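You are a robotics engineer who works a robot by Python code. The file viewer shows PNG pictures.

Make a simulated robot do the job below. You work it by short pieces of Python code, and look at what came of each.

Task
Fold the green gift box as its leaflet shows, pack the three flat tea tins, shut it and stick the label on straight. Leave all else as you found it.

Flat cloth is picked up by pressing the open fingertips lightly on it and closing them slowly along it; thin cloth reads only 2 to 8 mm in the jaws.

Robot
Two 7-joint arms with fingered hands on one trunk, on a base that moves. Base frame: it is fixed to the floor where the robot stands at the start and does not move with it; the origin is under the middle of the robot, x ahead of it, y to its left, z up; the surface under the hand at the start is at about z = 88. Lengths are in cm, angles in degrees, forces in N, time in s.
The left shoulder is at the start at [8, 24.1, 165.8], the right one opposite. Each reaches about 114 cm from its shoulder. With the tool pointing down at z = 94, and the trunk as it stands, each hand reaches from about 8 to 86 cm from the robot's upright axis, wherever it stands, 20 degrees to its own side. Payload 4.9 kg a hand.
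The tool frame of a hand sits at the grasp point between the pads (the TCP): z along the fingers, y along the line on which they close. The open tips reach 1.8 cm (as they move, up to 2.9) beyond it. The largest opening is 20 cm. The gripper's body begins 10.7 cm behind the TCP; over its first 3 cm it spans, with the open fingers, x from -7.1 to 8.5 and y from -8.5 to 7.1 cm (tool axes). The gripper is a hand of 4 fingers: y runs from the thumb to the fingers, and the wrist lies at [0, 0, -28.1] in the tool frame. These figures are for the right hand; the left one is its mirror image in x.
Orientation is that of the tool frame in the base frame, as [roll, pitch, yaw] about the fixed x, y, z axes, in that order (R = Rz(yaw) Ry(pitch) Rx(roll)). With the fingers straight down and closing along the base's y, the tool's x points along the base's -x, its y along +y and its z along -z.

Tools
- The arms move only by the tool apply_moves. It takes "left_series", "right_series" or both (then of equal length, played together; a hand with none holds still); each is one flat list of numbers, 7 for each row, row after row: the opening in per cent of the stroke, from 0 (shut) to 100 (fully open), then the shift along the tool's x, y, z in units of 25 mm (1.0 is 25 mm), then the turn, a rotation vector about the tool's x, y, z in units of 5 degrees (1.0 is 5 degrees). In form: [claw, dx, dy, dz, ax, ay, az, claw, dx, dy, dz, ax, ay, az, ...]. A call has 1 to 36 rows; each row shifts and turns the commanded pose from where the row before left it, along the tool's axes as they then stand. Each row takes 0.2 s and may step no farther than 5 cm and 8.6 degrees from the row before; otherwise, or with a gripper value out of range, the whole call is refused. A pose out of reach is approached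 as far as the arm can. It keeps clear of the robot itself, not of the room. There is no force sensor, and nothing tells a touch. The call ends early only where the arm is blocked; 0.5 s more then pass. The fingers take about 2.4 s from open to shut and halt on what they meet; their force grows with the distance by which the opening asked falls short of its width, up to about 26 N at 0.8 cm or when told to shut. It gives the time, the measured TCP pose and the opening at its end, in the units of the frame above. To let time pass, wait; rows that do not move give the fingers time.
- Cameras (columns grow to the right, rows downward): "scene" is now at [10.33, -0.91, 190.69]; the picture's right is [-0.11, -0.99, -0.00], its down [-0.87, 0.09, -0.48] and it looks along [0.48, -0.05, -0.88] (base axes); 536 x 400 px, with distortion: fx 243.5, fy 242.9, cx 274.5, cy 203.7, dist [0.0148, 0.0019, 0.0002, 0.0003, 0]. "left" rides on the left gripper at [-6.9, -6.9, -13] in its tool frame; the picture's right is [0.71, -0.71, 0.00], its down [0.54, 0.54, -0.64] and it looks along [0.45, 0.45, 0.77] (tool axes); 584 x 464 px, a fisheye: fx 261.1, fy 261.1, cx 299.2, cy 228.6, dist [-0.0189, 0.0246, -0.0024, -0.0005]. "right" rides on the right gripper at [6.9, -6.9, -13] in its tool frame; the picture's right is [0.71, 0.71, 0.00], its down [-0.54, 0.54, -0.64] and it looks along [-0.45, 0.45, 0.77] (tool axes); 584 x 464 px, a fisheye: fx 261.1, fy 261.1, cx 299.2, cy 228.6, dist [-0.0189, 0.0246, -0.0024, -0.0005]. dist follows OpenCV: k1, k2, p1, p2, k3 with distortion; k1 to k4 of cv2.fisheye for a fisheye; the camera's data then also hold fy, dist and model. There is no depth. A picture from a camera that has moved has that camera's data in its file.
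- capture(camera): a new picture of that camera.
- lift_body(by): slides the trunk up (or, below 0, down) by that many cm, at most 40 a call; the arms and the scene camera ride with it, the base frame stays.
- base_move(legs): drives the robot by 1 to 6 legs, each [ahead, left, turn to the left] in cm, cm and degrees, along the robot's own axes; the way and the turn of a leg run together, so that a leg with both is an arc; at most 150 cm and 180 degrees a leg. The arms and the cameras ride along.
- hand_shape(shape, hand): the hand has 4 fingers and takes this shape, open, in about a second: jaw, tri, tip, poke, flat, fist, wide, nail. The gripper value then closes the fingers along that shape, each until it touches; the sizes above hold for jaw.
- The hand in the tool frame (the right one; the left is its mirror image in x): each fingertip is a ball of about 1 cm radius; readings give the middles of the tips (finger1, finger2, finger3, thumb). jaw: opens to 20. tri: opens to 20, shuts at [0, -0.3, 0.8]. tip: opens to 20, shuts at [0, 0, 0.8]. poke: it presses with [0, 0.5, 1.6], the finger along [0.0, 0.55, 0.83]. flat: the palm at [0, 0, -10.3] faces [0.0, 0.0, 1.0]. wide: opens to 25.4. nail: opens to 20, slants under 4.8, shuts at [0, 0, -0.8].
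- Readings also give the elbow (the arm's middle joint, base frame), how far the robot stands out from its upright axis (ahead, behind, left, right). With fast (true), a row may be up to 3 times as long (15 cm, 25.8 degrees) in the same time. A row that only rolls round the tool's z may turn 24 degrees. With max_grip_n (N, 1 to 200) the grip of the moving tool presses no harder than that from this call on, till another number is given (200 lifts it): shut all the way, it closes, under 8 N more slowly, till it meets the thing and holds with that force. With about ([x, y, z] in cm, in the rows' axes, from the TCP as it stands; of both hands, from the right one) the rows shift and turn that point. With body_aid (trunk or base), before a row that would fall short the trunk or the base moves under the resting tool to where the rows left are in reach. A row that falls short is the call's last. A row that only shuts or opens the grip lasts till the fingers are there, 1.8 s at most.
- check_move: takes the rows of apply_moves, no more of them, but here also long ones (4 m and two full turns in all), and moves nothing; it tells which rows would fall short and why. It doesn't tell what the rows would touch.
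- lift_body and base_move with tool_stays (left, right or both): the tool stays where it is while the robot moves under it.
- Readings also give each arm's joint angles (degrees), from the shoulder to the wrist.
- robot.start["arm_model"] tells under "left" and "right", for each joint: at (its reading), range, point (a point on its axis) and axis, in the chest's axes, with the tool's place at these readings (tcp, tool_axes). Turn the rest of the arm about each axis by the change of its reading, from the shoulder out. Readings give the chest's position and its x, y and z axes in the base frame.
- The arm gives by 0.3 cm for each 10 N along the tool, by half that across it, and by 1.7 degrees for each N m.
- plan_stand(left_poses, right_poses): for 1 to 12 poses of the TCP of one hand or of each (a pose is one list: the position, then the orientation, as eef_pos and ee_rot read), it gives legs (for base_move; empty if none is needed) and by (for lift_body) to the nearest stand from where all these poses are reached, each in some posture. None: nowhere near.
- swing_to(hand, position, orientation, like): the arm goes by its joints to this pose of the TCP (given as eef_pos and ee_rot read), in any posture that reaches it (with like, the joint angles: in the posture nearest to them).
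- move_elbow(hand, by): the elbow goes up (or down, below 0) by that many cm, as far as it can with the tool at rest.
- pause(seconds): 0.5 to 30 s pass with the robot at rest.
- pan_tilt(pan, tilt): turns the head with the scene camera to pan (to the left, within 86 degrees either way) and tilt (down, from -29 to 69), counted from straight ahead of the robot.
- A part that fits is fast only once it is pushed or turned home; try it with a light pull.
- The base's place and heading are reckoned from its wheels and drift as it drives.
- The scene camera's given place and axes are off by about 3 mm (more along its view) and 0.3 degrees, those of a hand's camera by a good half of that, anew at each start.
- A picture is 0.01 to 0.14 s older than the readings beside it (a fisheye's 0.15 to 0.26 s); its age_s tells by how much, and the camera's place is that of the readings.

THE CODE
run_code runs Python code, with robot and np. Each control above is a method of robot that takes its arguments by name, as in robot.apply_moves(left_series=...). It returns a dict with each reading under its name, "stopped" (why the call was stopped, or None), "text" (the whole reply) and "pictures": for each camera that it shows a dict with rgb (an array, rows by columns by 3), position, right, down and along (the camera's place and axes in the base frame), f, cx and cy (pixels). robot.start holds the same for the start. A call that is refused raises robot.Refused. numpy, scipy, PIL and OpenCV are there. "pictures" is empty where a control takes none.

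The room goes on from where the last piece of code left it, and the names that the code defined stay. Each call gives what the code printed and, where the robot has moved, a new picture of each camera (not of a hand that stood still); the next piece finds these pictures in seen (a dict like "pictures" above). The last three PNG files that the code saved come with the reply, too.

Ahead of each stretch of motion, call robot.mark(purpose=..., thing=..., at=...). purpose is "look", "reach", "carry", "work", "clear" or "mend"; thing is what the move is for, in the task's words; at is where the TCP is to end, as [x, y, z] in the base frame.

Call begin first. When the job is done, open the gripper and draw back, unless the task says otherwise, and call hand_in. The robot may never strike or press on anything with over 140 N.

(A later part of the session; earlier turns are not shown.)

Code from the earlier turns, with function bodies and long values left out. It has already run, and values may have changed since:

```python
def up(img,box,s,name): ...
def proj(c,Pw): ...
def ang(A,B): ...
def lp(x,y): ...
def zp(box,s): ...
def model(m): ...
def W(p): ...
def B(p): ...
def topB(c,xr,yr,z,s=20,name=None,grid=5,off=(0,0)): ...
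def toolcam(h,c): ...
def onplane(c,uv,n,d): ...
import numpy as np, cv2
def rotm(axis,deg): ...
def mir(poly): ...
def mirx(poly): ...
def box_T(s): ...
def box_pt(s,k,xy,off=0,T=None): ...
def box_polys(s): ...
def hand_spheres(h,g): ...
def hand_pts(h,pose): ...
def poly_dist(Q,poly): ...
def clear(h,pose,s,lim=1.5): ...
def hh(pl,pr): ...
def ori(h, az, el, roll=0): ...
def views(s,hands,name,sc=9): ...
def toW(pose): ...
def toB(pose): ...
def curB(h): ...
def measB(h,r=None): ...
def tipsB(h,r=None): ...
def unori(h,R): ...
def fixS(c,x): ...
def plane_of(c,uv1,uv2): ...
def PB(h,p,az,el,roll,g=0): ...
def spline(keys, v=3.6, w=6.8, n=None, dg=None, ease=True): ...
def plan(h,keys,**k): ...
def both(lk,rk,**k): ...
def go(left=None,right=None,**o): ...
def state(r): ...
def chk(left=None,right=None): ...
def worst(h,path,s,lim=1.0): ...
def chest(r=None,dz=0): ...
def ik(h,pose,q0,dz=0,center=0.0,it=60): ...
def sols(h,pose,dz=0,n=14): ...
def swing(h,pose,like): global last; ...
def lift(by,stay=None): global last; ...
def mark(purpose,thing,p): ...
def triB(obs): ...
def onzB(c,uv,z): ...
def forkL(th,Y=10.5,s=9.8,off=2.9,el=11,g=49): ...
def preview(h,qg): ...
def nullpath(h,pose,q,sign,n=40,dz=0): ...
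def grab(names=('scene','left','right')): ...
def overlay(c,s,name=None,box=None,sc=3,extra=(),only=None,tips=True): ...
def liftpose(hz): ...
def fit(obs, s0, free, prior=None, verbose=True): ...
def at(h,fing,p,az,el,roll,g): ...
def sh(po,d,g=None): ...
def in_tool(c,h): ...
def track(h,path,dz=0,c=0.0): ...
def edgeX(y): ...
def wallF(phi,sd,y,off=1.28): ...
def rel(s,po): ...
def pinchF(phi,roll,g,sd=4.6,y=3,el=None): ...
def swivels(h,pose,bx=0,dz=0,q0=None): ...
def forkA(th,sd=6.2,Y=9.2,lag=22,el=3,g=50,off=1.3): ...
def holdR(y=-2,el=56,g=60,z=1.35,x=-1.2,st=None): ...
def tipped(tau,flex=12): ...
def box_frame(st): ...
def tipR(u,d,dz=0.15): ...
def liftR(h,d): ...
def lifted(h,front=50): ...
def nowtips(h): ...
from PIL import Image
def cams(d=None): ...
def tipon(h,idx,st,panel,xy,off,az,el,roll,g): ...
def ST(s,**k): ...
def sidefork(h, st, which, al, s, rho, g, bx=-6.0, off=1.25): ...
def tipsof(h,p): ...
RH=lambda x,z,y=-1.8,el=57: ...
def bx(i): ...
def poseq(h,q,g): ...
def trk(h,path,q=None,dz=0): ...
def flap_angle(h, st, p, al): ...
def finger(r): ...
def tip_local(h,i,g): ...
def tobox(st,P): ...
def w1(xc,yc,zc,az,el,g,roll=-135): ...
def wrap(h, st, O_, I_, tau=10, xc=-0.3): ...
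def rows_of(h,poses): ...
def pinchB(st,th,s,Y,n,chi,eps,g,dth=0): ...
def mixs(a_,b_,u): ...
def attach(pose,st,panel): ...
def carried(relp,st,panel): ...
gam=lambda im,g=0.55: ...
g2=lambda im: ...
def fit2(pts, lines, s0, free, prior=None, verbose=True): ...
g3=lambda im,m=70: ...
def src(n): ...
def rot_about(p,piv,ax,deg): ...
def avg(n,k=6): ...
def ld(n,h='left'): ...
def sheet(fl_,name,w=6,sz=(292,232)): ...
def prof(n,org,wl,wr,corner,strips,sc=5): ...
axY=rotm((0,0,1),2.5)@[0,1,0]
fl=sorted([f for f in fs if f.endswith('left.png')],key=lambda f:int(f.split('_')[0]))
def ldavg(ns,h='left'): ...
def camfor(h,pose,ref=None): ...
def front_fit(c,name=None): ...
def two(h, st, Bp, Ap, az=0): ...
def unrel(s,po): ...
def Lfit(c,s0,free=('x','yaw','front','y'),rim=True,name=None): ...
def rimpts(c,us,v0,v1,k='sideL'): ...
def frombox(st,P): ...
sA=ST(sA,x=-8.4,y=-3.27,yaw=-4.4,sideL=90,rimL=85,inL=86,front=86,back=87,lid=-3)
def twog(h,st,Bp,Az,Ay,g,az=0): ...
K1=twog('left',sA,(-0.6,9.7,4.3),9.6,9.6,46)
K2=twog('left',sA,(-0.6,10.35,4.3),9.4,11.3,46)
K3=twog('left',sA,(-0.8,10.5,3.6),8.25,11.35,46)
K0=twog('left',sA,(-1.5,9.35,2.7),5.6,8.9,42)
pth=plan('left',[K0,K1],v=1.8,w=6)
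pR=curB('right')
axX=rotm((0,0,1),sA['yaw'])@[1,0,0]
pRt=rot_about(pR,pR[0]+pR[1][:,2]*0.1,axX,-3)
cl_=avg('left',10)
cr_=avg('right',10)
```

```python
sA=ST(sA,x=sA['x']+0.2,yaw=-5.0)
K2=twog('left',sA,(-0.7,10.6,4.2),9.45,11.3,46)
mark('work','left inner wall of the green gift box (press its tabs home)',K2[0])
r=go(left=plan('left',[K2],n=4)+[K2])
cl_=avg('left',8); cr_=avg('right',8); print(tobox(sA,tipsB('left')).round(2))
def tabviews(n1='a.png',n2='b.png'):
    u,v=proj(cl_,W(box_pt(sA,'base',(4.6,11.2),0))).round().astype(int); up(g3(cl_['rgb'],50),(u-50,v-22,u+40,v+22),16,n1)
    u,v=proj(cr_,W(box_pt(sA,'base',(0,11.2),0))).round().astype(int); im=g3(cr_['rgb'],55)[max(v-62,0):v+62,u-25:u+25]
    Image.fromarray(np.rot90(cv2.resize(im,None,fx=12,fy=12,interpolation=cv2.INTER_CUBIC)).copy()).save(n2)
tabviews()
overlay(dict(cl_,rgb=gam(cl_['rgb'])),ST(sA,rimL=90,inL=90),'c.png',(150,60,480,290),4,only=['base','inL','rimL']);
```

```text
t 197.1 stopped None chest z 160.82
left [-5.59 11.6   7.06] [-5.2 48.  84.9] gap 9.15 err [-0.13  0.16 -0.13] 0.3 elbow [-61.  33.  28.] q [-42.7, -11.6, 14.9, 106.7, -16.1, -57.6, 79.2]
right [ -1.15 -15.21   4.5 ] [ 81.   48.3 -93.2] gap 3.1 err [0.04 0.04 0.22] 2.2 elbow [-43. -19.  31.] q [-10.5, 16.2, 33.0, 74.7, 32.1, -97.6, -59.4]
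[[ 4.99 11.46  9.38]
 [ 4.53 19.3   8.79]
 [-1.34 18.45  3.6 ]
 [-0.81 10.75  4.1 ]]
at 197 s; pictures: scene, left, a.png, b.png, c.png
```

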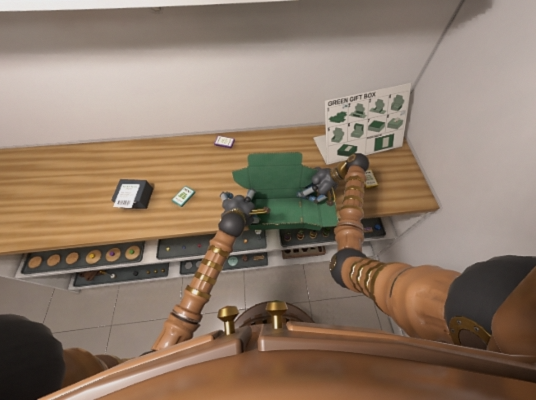

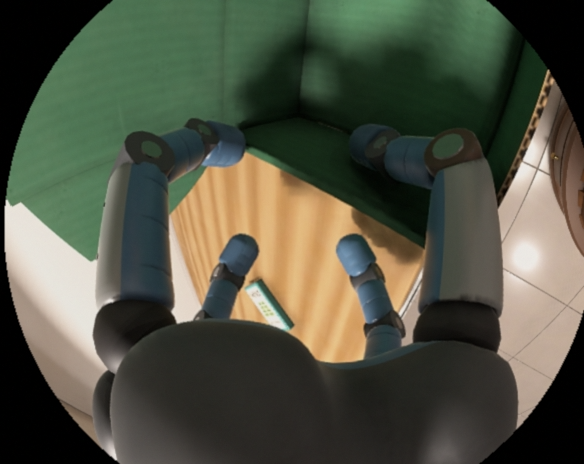

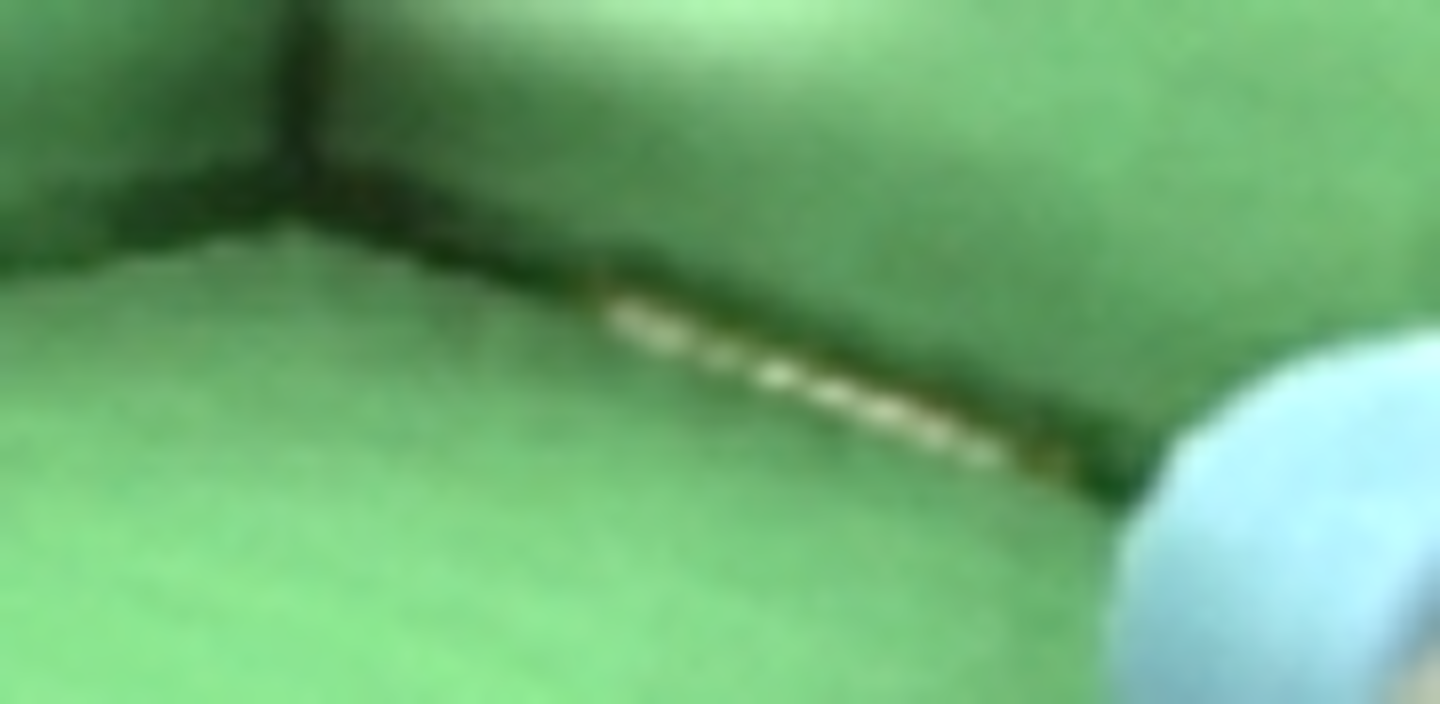

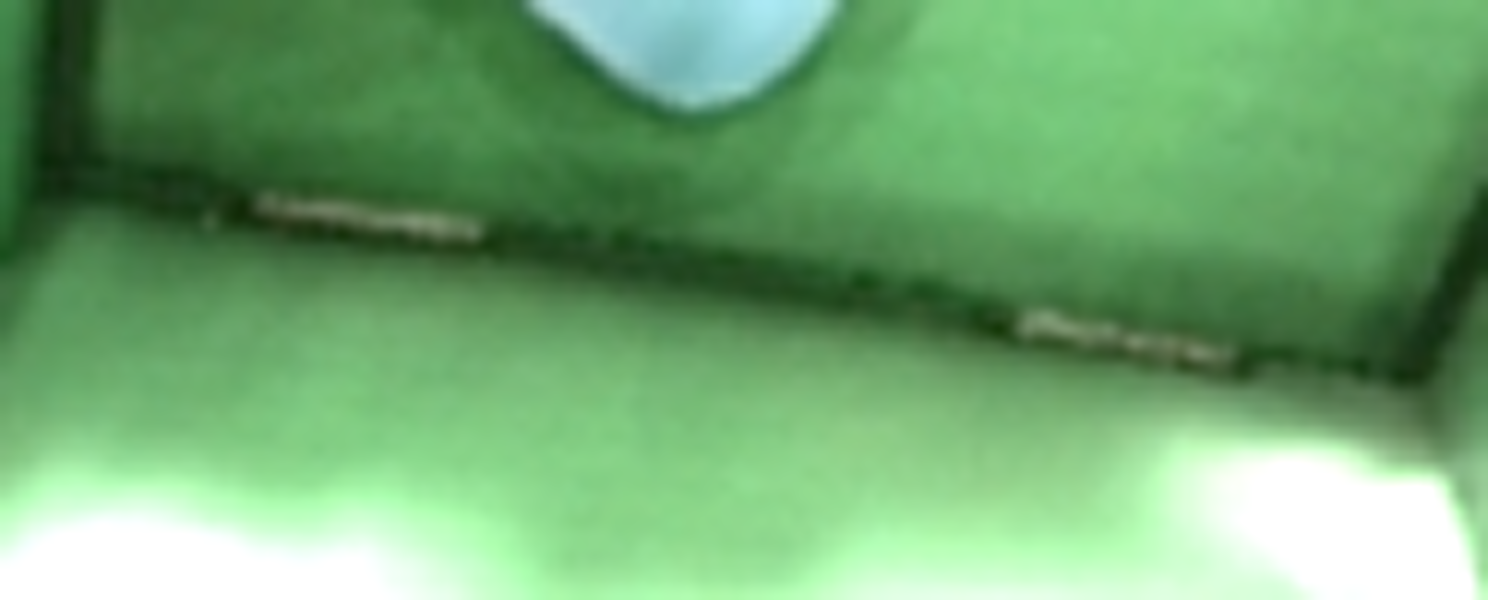

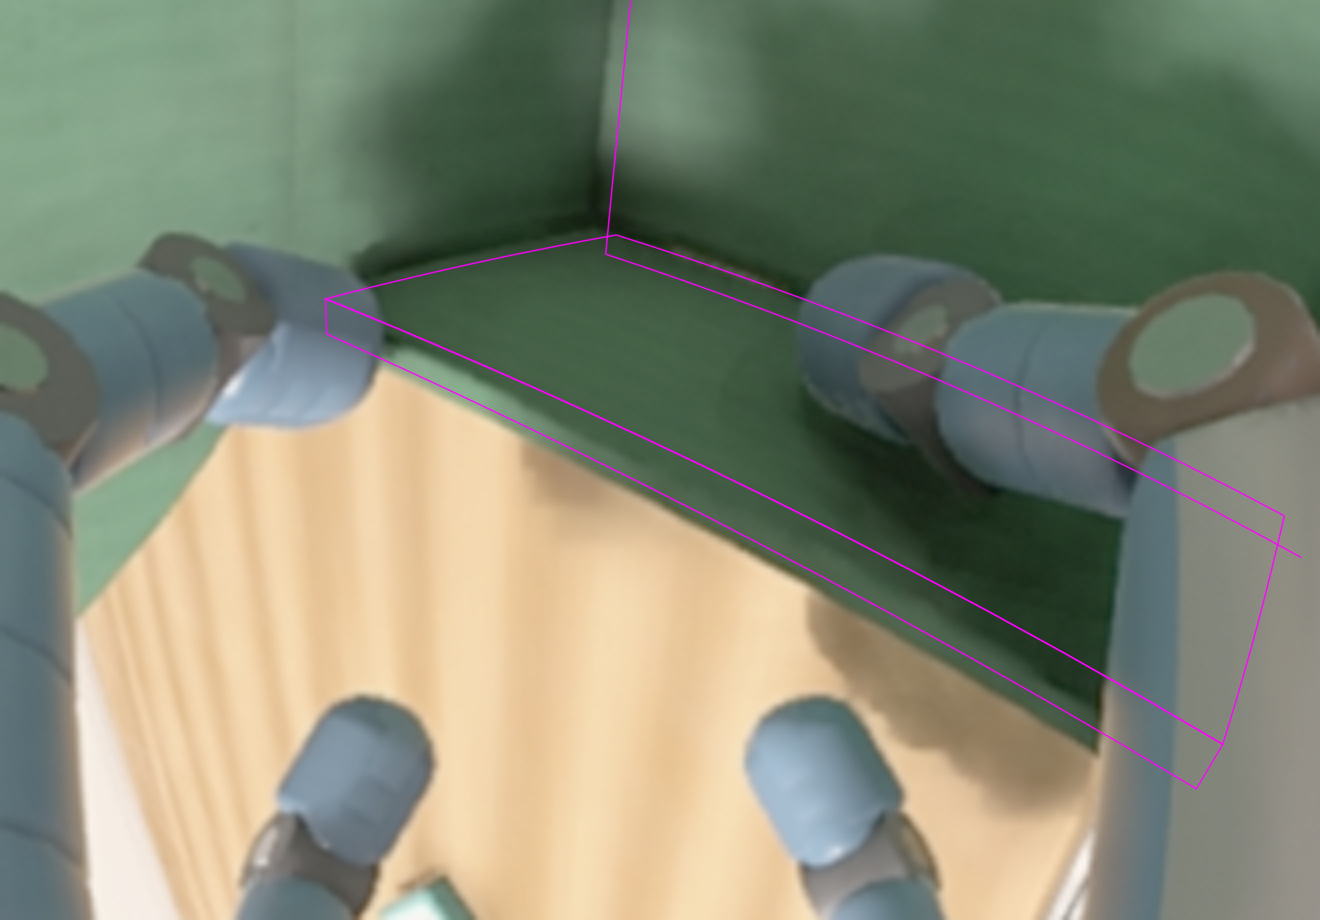

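```python
K3=sh(K2,axY*0.12+[0,0,-1.25])
mark('work','left inner wall of the green gift box (press its tabs home)',K3[0])
r=go(left=plan('left',[K3],n=5)+[K3])
cl_=avg('left',8); cr_=avg('right',8); print(tobox(sA,tipsB('left')).round(2))
tabviews()
overlay(dict(cl_,rgb=gam(cl_['rgb'])),ST(sA,rimL=90,inL=90),'c.png',(150,60,480,290),4,only=['base','inL','rimL']);
```

```text
t 198.8 stopped None chest z 160.88
left [-5.6  11.44  6.08] [-5.7 47.7 84.3] gap 9.21 err [-0.13 -0.12  0.14] 0.8 elbow [-61.  34.  28.] q [-42.5, -11.7, 14.7, 105.2, -16.3, -55.5, 80.0]
right [ -1.3  -15.17   4.4 ] [ 81.   48.3 -93.2] gap 2.96 err [-0.11  0.07  0.12] 2.2 elbow [-43. -19.  31.] q [-10.5, 16.2, 33.0, 74.6, 32.0, -97.5, -59.4]
[[ 5.24 11.22  8.46]
 [ 4.53 19.15  7.8 ]
 [-1.31 18.27  2.59]
 [-0.78 10.6   3.22]]
at 199 s; pictures: scene, left, a.png, b.png, c.png
```

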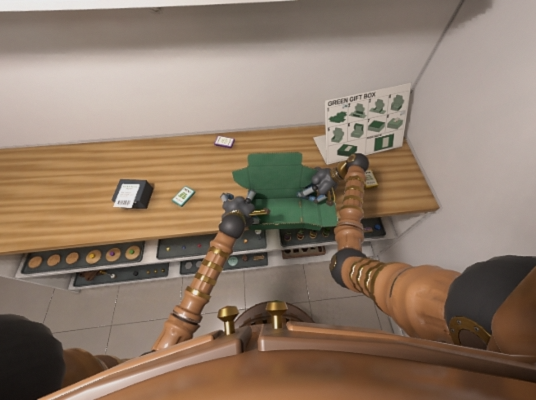

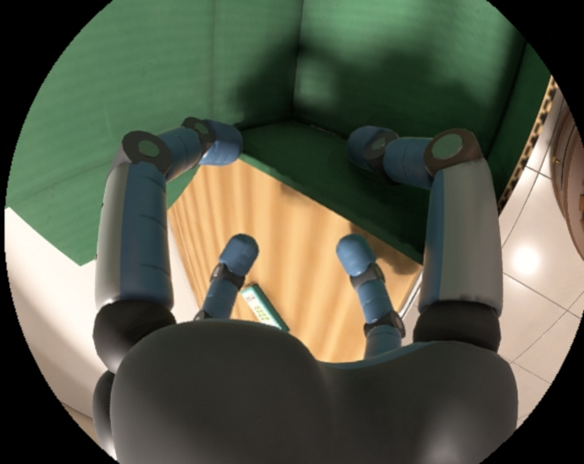

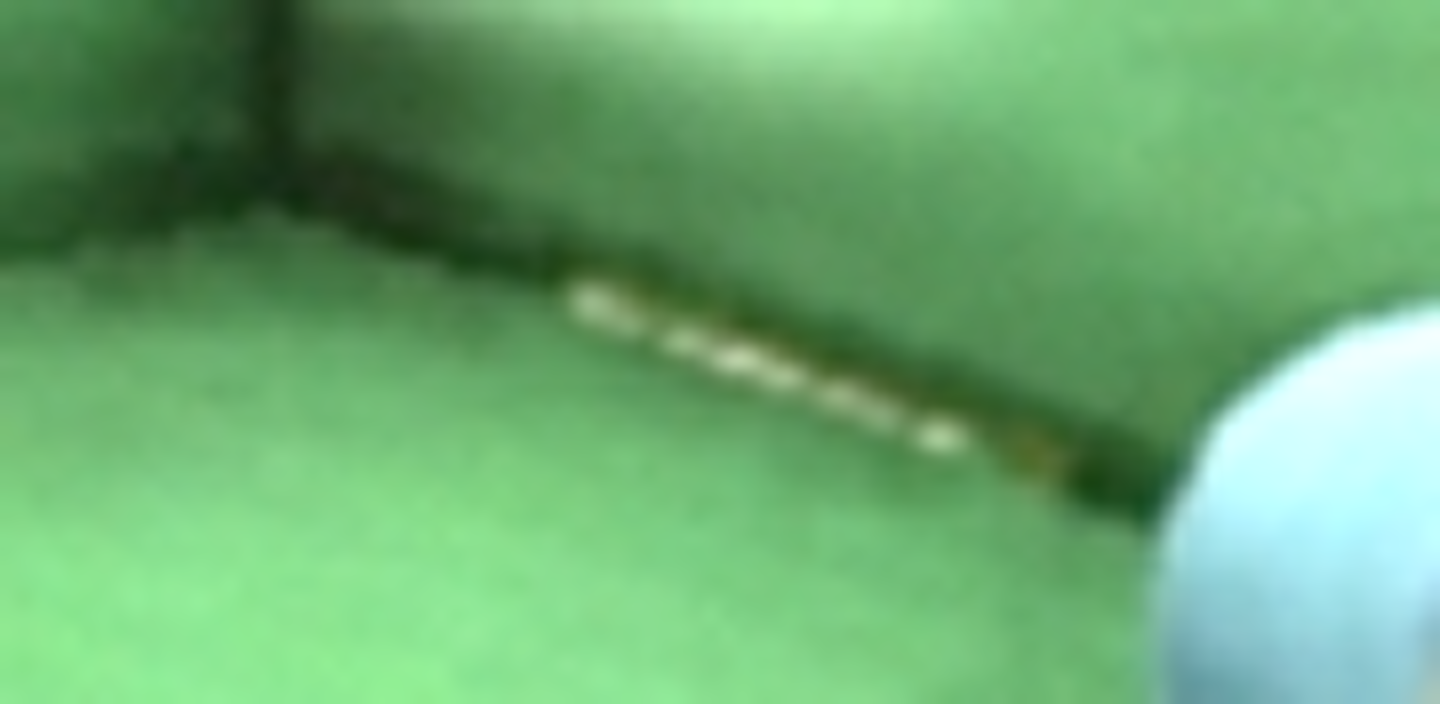

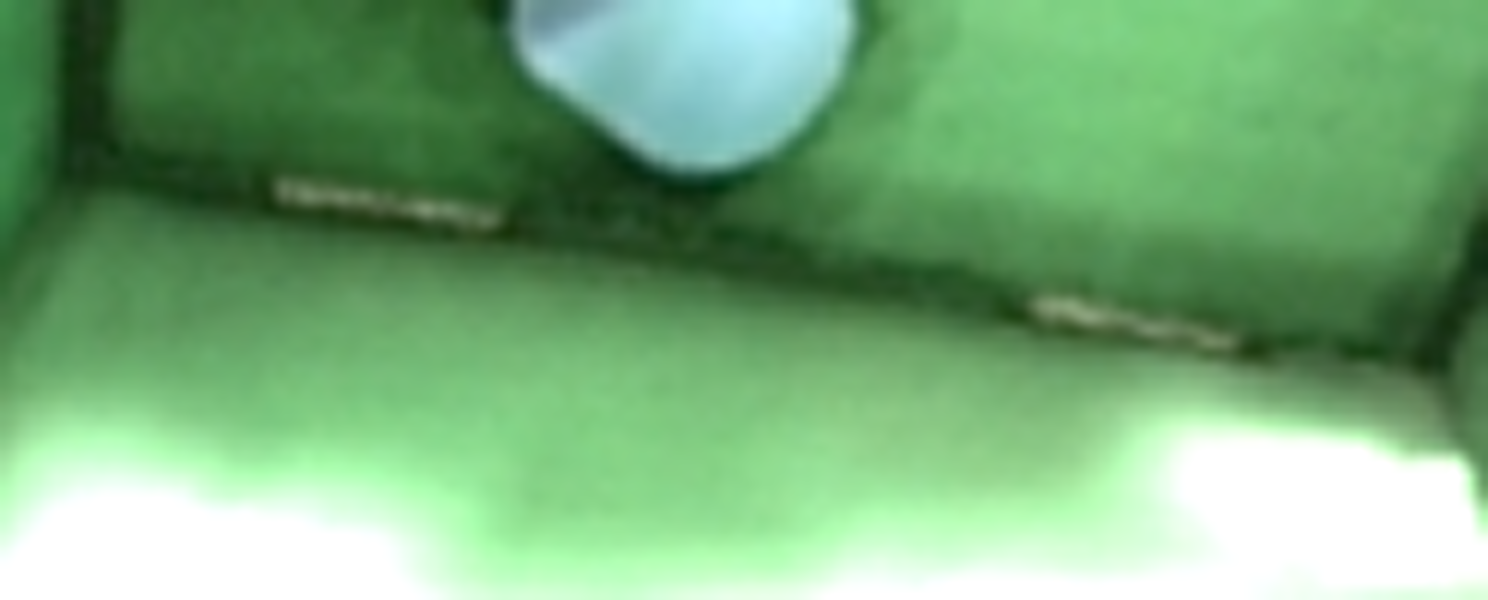

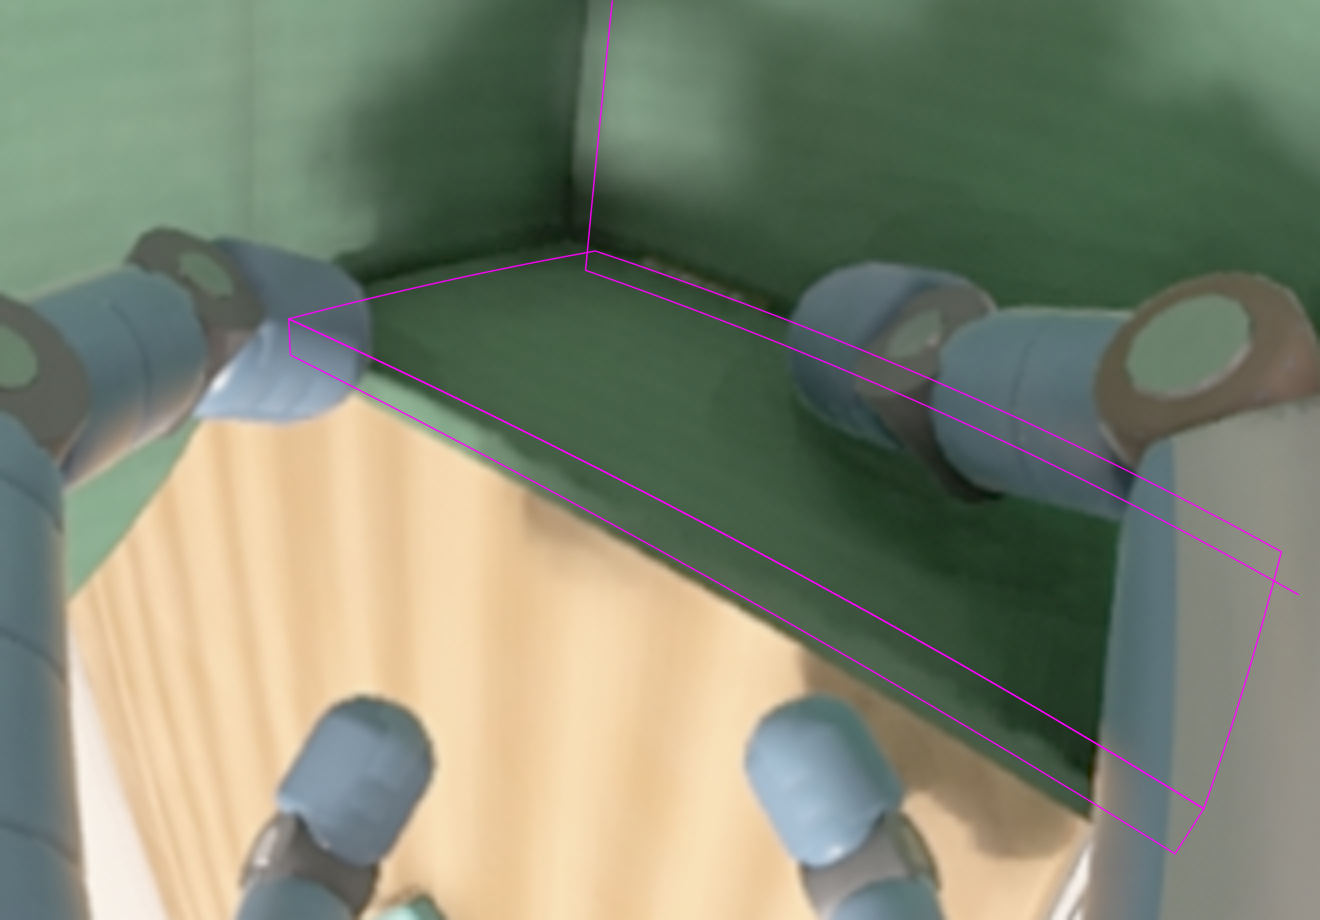

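```python
T=tobox(sA,tipsof('left',K3)); print(T.round(2))
K4=twog('left',sA,(T[3,0],T[3,1]+0.45,T[3,2]-0.2),T[0,2]-0.2,T[0,1]+0.12,46)
mark('work','left inner wall of the green gift box (press its tabs home)',K4[0])
r=go(left=plan('left',[K4],n=4)+[K4])
cl3,cr3=cl_,cr_
cl_=avg('left',8); cr_=avg('right',8); print(tobox(sA,tipsB('left')).round(2))
tabviews()
overlay(dict(cl_,rgb=gam(cl_['rgb'])),ST(sA,rimL=90,inL=90),'c.png',(150,60,480,290),4,only=['base','inL','rimL']);
```

```text
[[ 5.17 11.42  8.2 ]
 [ 4.65 19.31  7.73]
 [-1.24 18.61  2.48]
 [-0.72 10.72  2.95]]
t 200.3 stopped None chest z 160.88
left [-5.31 11.56  6.12] [-5.8 47.3 85.9] gap 9.13 err [-0.01 -0.29  0.27] 1.4 elbow [-61.  34.  28.] q [-42.6, -11.7, 15.1, 105.2, -16.0, -55.1, 77.9]
right [ -1.32 -15.17   4.41] [ 81.   48.3 -93.2] gap 2.96 err [-0.13  0.08  0.13] 2.2 elbow [-43. -19.  31.] q [-10.5, 16.2, 33.0, 74.6, 32.0, -97.5, -59.3]
[[ 5.19 11.27  8.43]
 [ 4.89 19.18  7.94]
 [-0.94 18.54  2.68]
 [-0.63 10.76  2.9 ]]
at 200 s; pictures: scene, a.png, b.png, c.png
```

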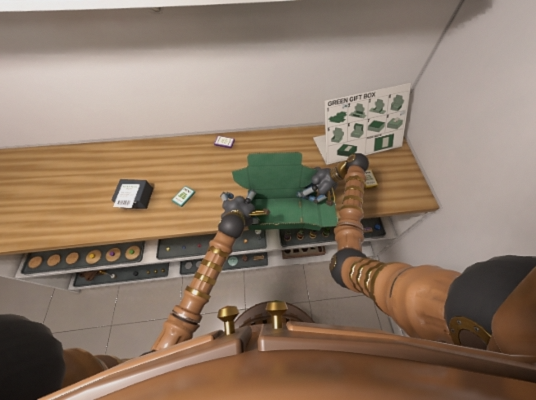

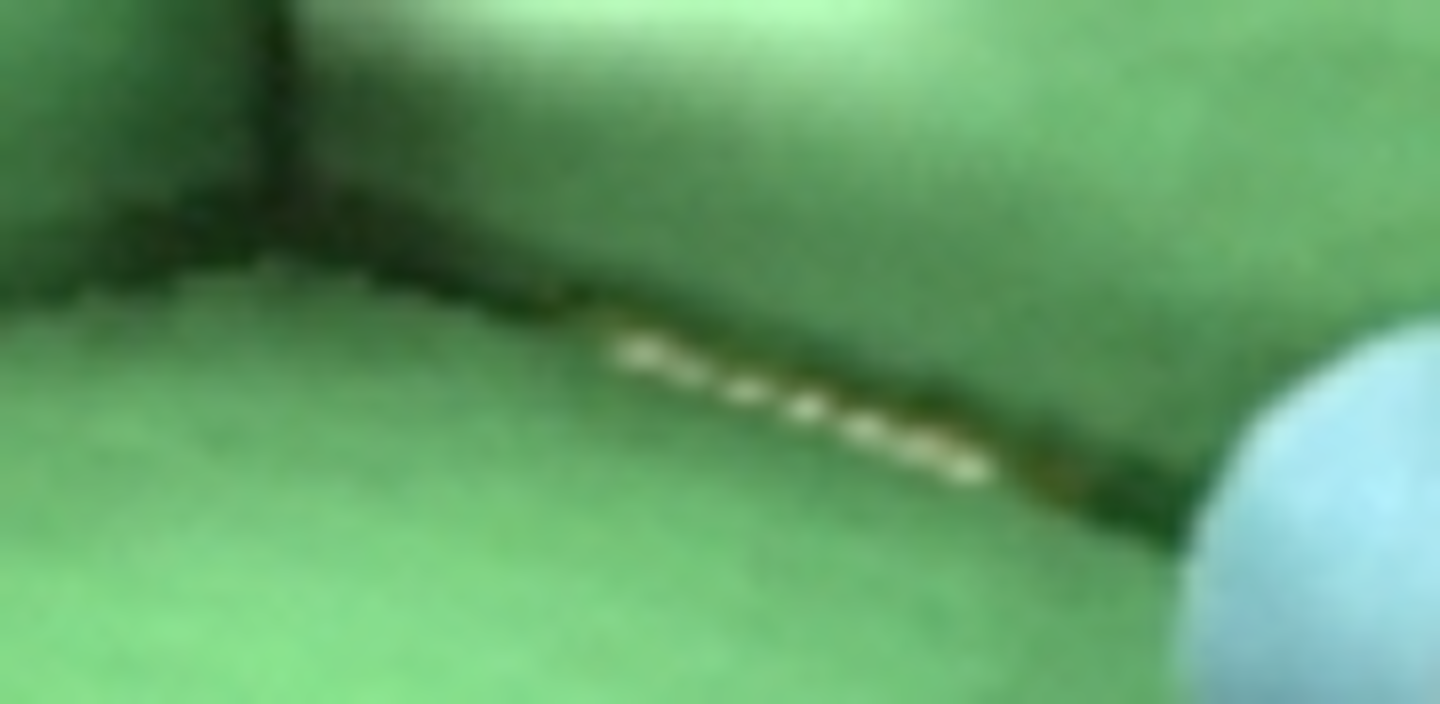

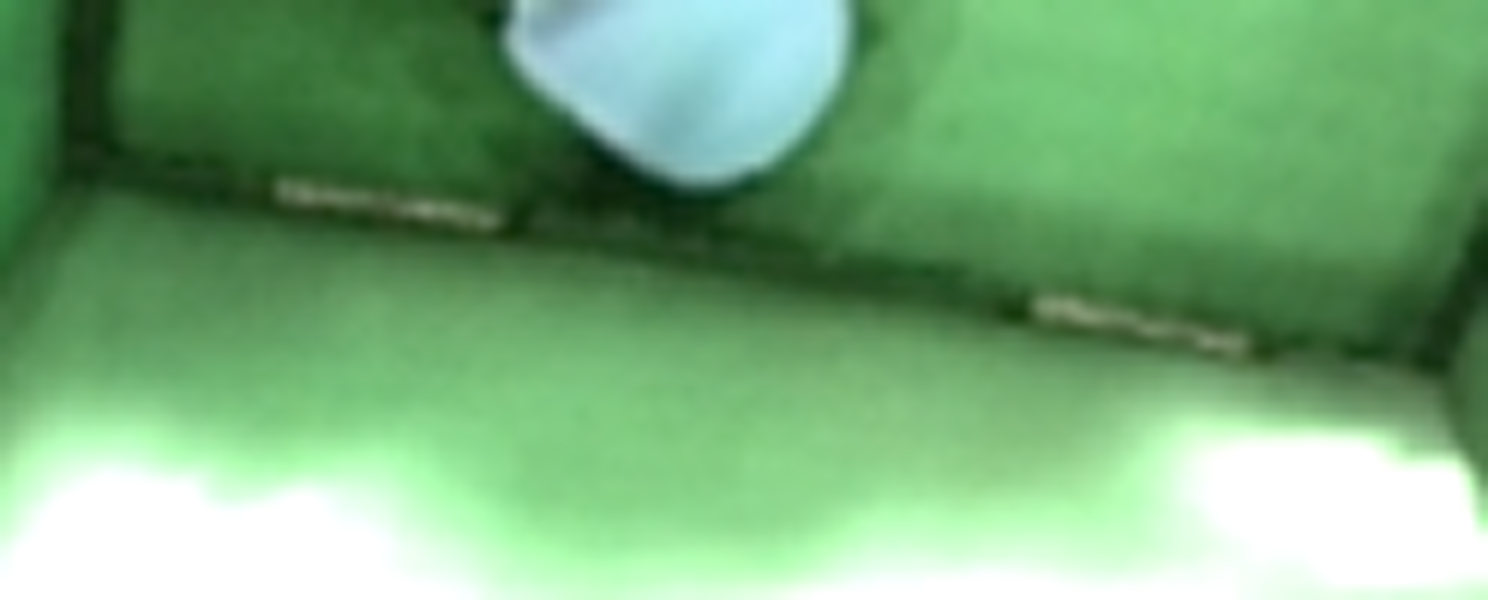

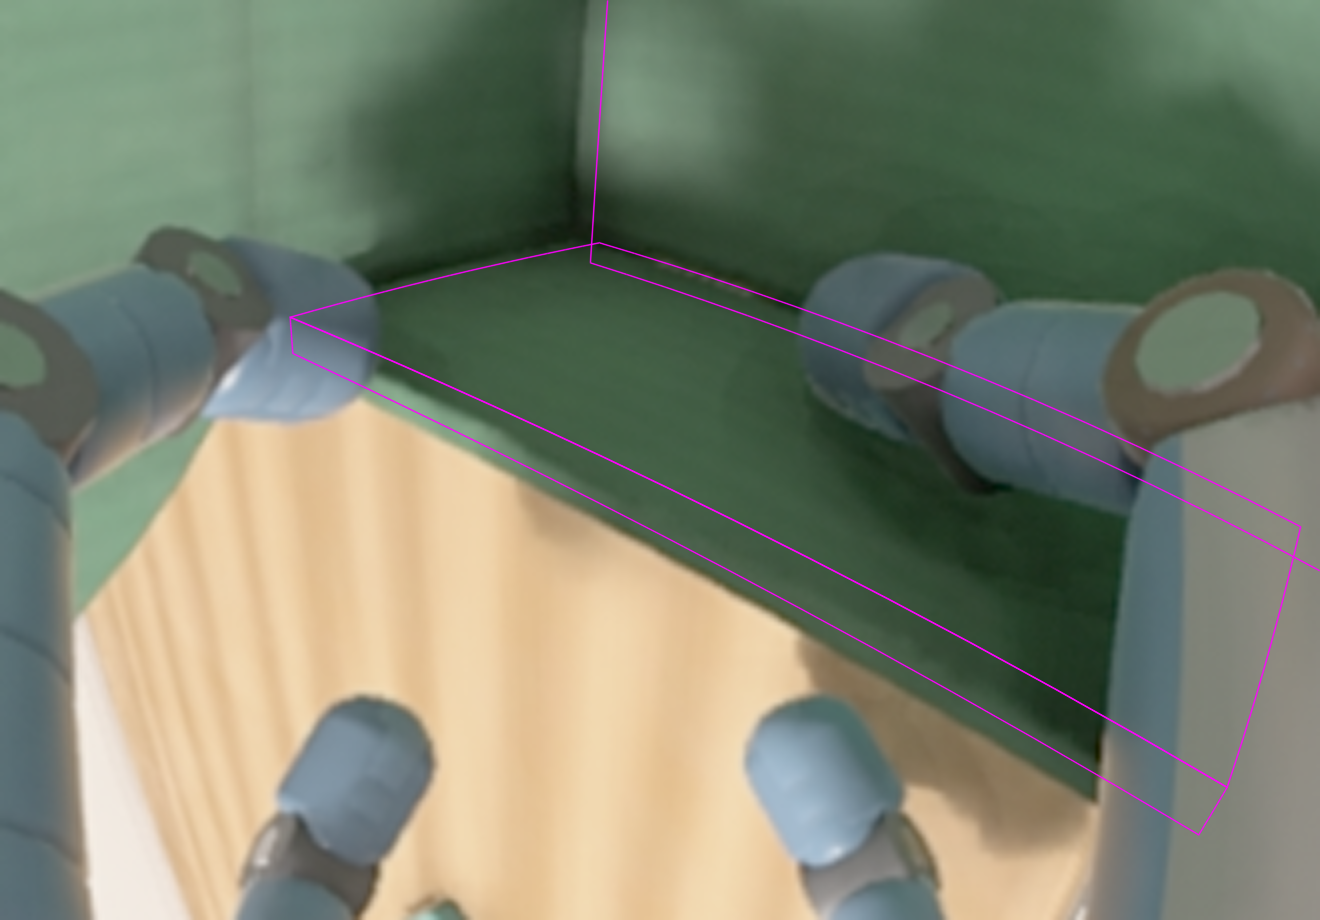

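```python
K5=twog('left',sA,(T[3,0],T[3,1]-1.1,T[3,2]-0.1),T[0,2]-0.15,T[0,1],46)
print(clear('left',K5,ST(sA,rimL=90,inL=90),0.8))
mark('work','left inner wall of the green gift box (check that it holds)',K5[0])
r=go(left=plan('left',[K5],n=5)+[K5])
cl4,cr4=cl_,cr_
cl_=avg('left',8); cr_=avg('right',8); print(tobox(sA,tipsB('left')).round(2))
tabviews()
overlay(dict(cl_,rgb=gam(cl_['rgb'])),ST(sA,rimL=90,inL=90),'c.png',(150,60,480,290),4,only=['base','inL','rimL']);
```

```text
{'front': (0.06, 45), 'earBL': (-0.24, 41), 'sideL': (-0.45, 41), 'rimL': (-0.68, 41), 'inL': (-0.65, 41), 'table': (0.64, 13)}
t 202.0 stopped None chest z 160.88
left [-5.89 10.78  5.57] [-5.6 46.5 76.4] gap 9.21 err [ 0.13 -0.19  0.14] 1.2 elbow [-61.  34.  28.] q [-41.2, -12.2, 12.4, 104.6, -18.3, -53.7, 89.8]
right [ -1.28 -15.16   4.42] [ 81.2  48.2 -93.1] gap 3.01 err [-0.08  0.09  0.14] 2.3 elbow [-43. -19.  31.] q [-10.5, 16.3, 33.0, 74.6, 32.0, -97.5, -59.4]
[[ 5.06 11.2   8.32]
 [ 3.8  18.91  6.92]
 [-1.79 16.96  1.73]
 [-0.5   9.53  3.05]]
at 202 s; pictures: scene, left, a.png, b.png, c.png
```

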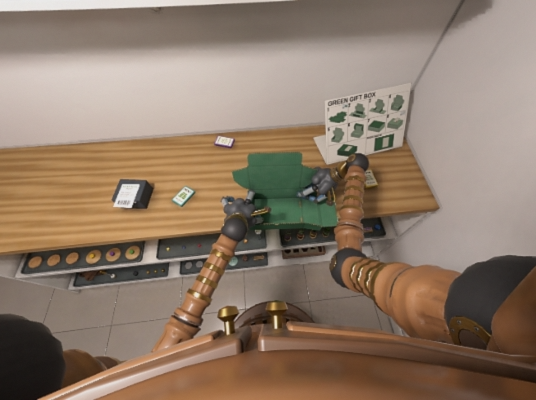

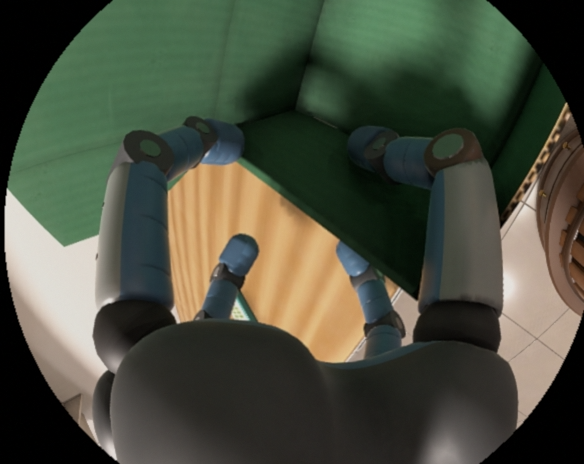

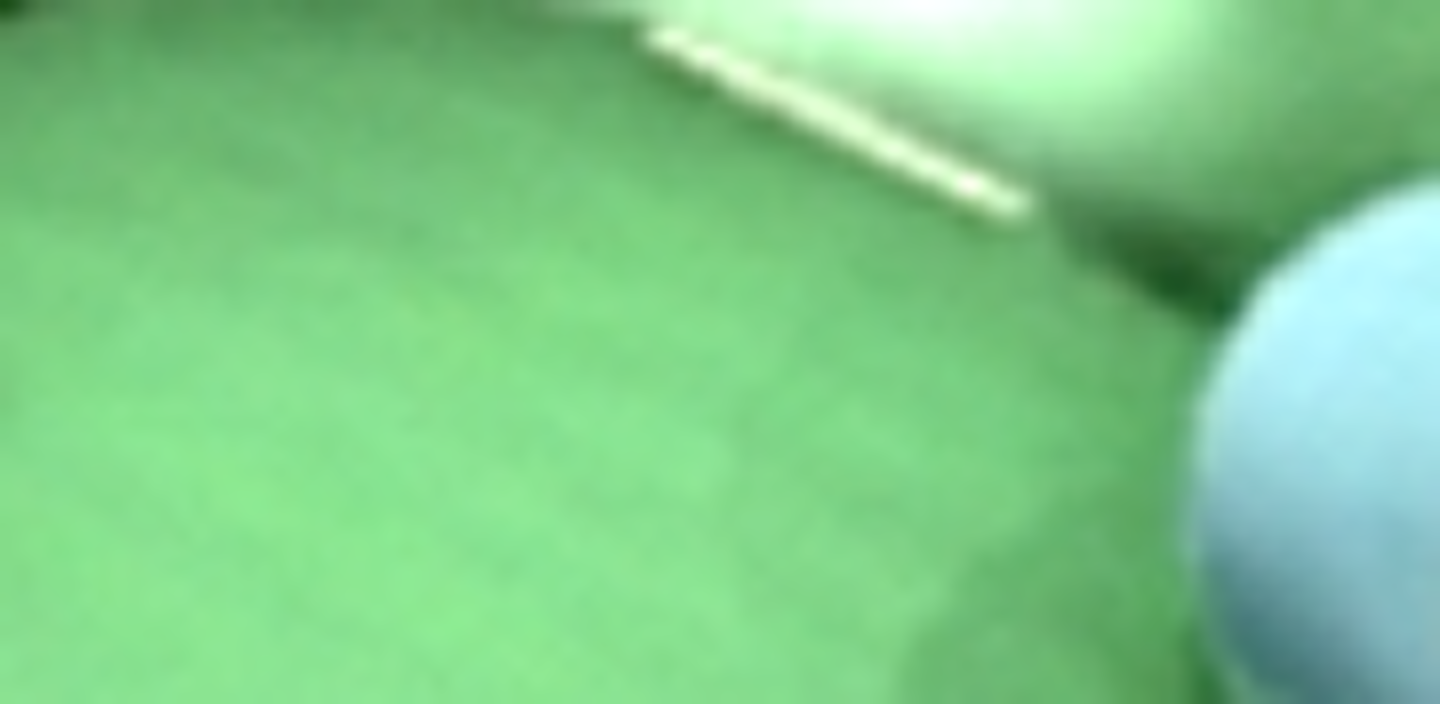

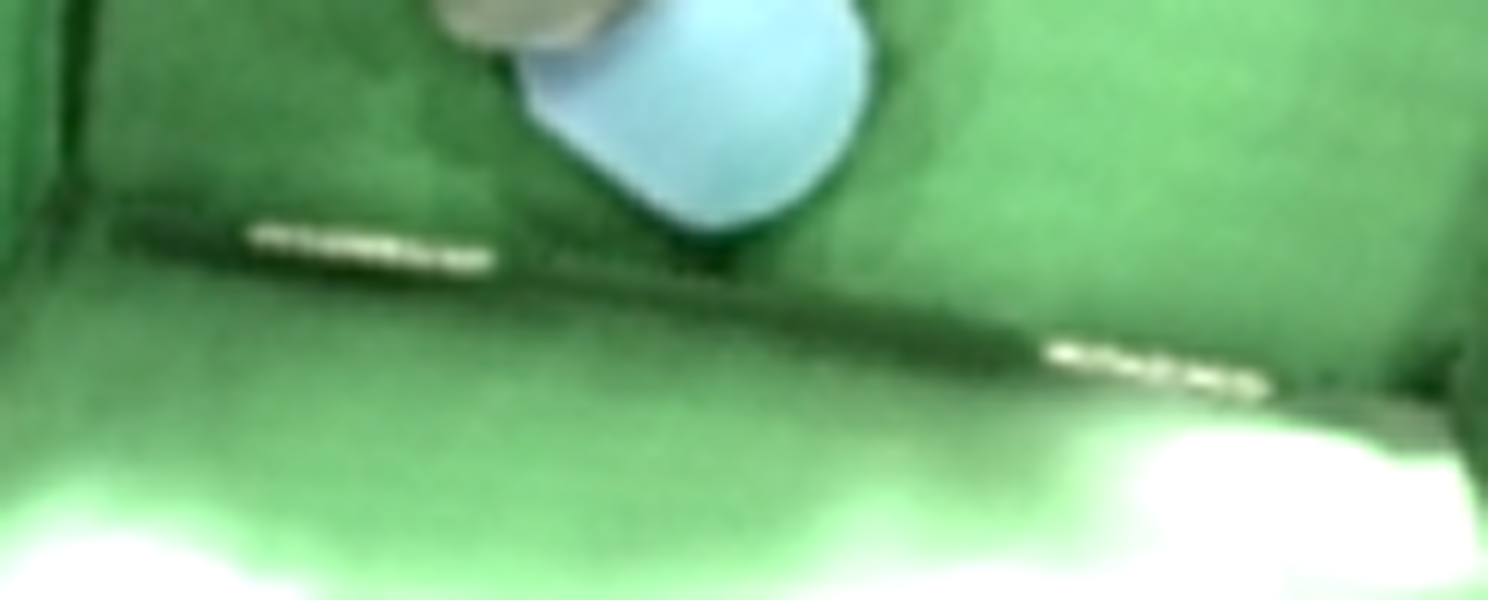

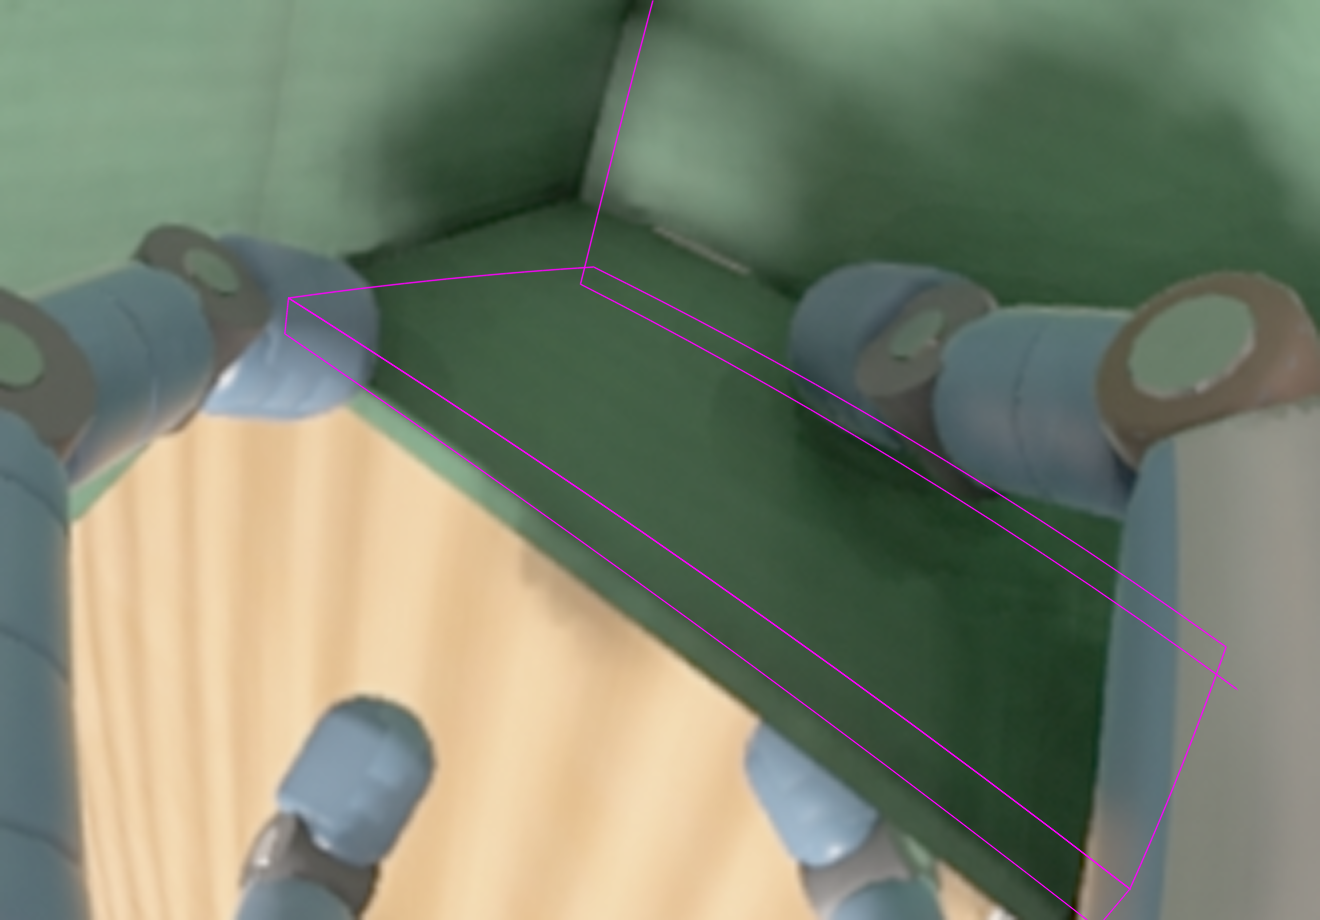

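```python
def panelview(c,st,k,xr,yr,s=60,name=None,off=0.1,enh=None):
    xs=np.arange(xr[1],xr[0],-1/s); ys=np.arange(yr[1],yr[0],-1/s); X,Y=np.meshgrid(xs,ys,indexing='ij')
    R,t=box_T(st)[k]; P_=np.stack([X,Y,np.full_like(X,off)],-1)@R.T+t
    uv=proj(c,W(P_)).astype(np.float32); src_=gam(c['rgb'],0.6) if enh is None else enh(c['rgb'])
    im=cv2.remap(src_,uv[...,0],uv[...,1],cv2.INTER_CUBIC)
    for x in range(int(np.ceil(xr[0])),int(xr[1])+1):
        r_=int(round((xr[1]-x)*s)); cv2.putText(im,str(x),(2,r_+4),0,0.45,(255,0,0),1)
        for y in range(int(np.ceil(yr[0])),int(yr[1])+1): cv2.drawMarker(im,(int(round((yr[1]-y)*s)),r_),(255,0,0),0,5,1)
    for y in range(int(np.ceil(yr[0])),int(yr[1])+1): cv2.putText(im,str(y),(int((yr[1]-y)*s)-8,12),0,0.45,(255,0,0),1)
    if name: Image.fromarray(im).save(name)
    return im
def hp(a_):
    g_=a_[...,1].astype(float); return np.clip(128+(g_/cv2.GaussianBlur(g_,(0,0),5)-1)*700,0,255).astype(np.uint8)[...,None].repeat(3,2)
panelview(cr_,ST(sA,x=-8.4,yaw=-4.6),'back',(6,18),(-20,-2),60,'a.png')
panelview(cr_,ST(sA,x=-8.4,yaw=-4.6),'back',(6,18),(-20,-2),60,'b.png',enh=hp)
sheet([f for f in fl if int(f.split('_')[0])<=100][-36:],'c.png')
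```

```text
at 202 s; pictures: a.png, b.png, c.png
```

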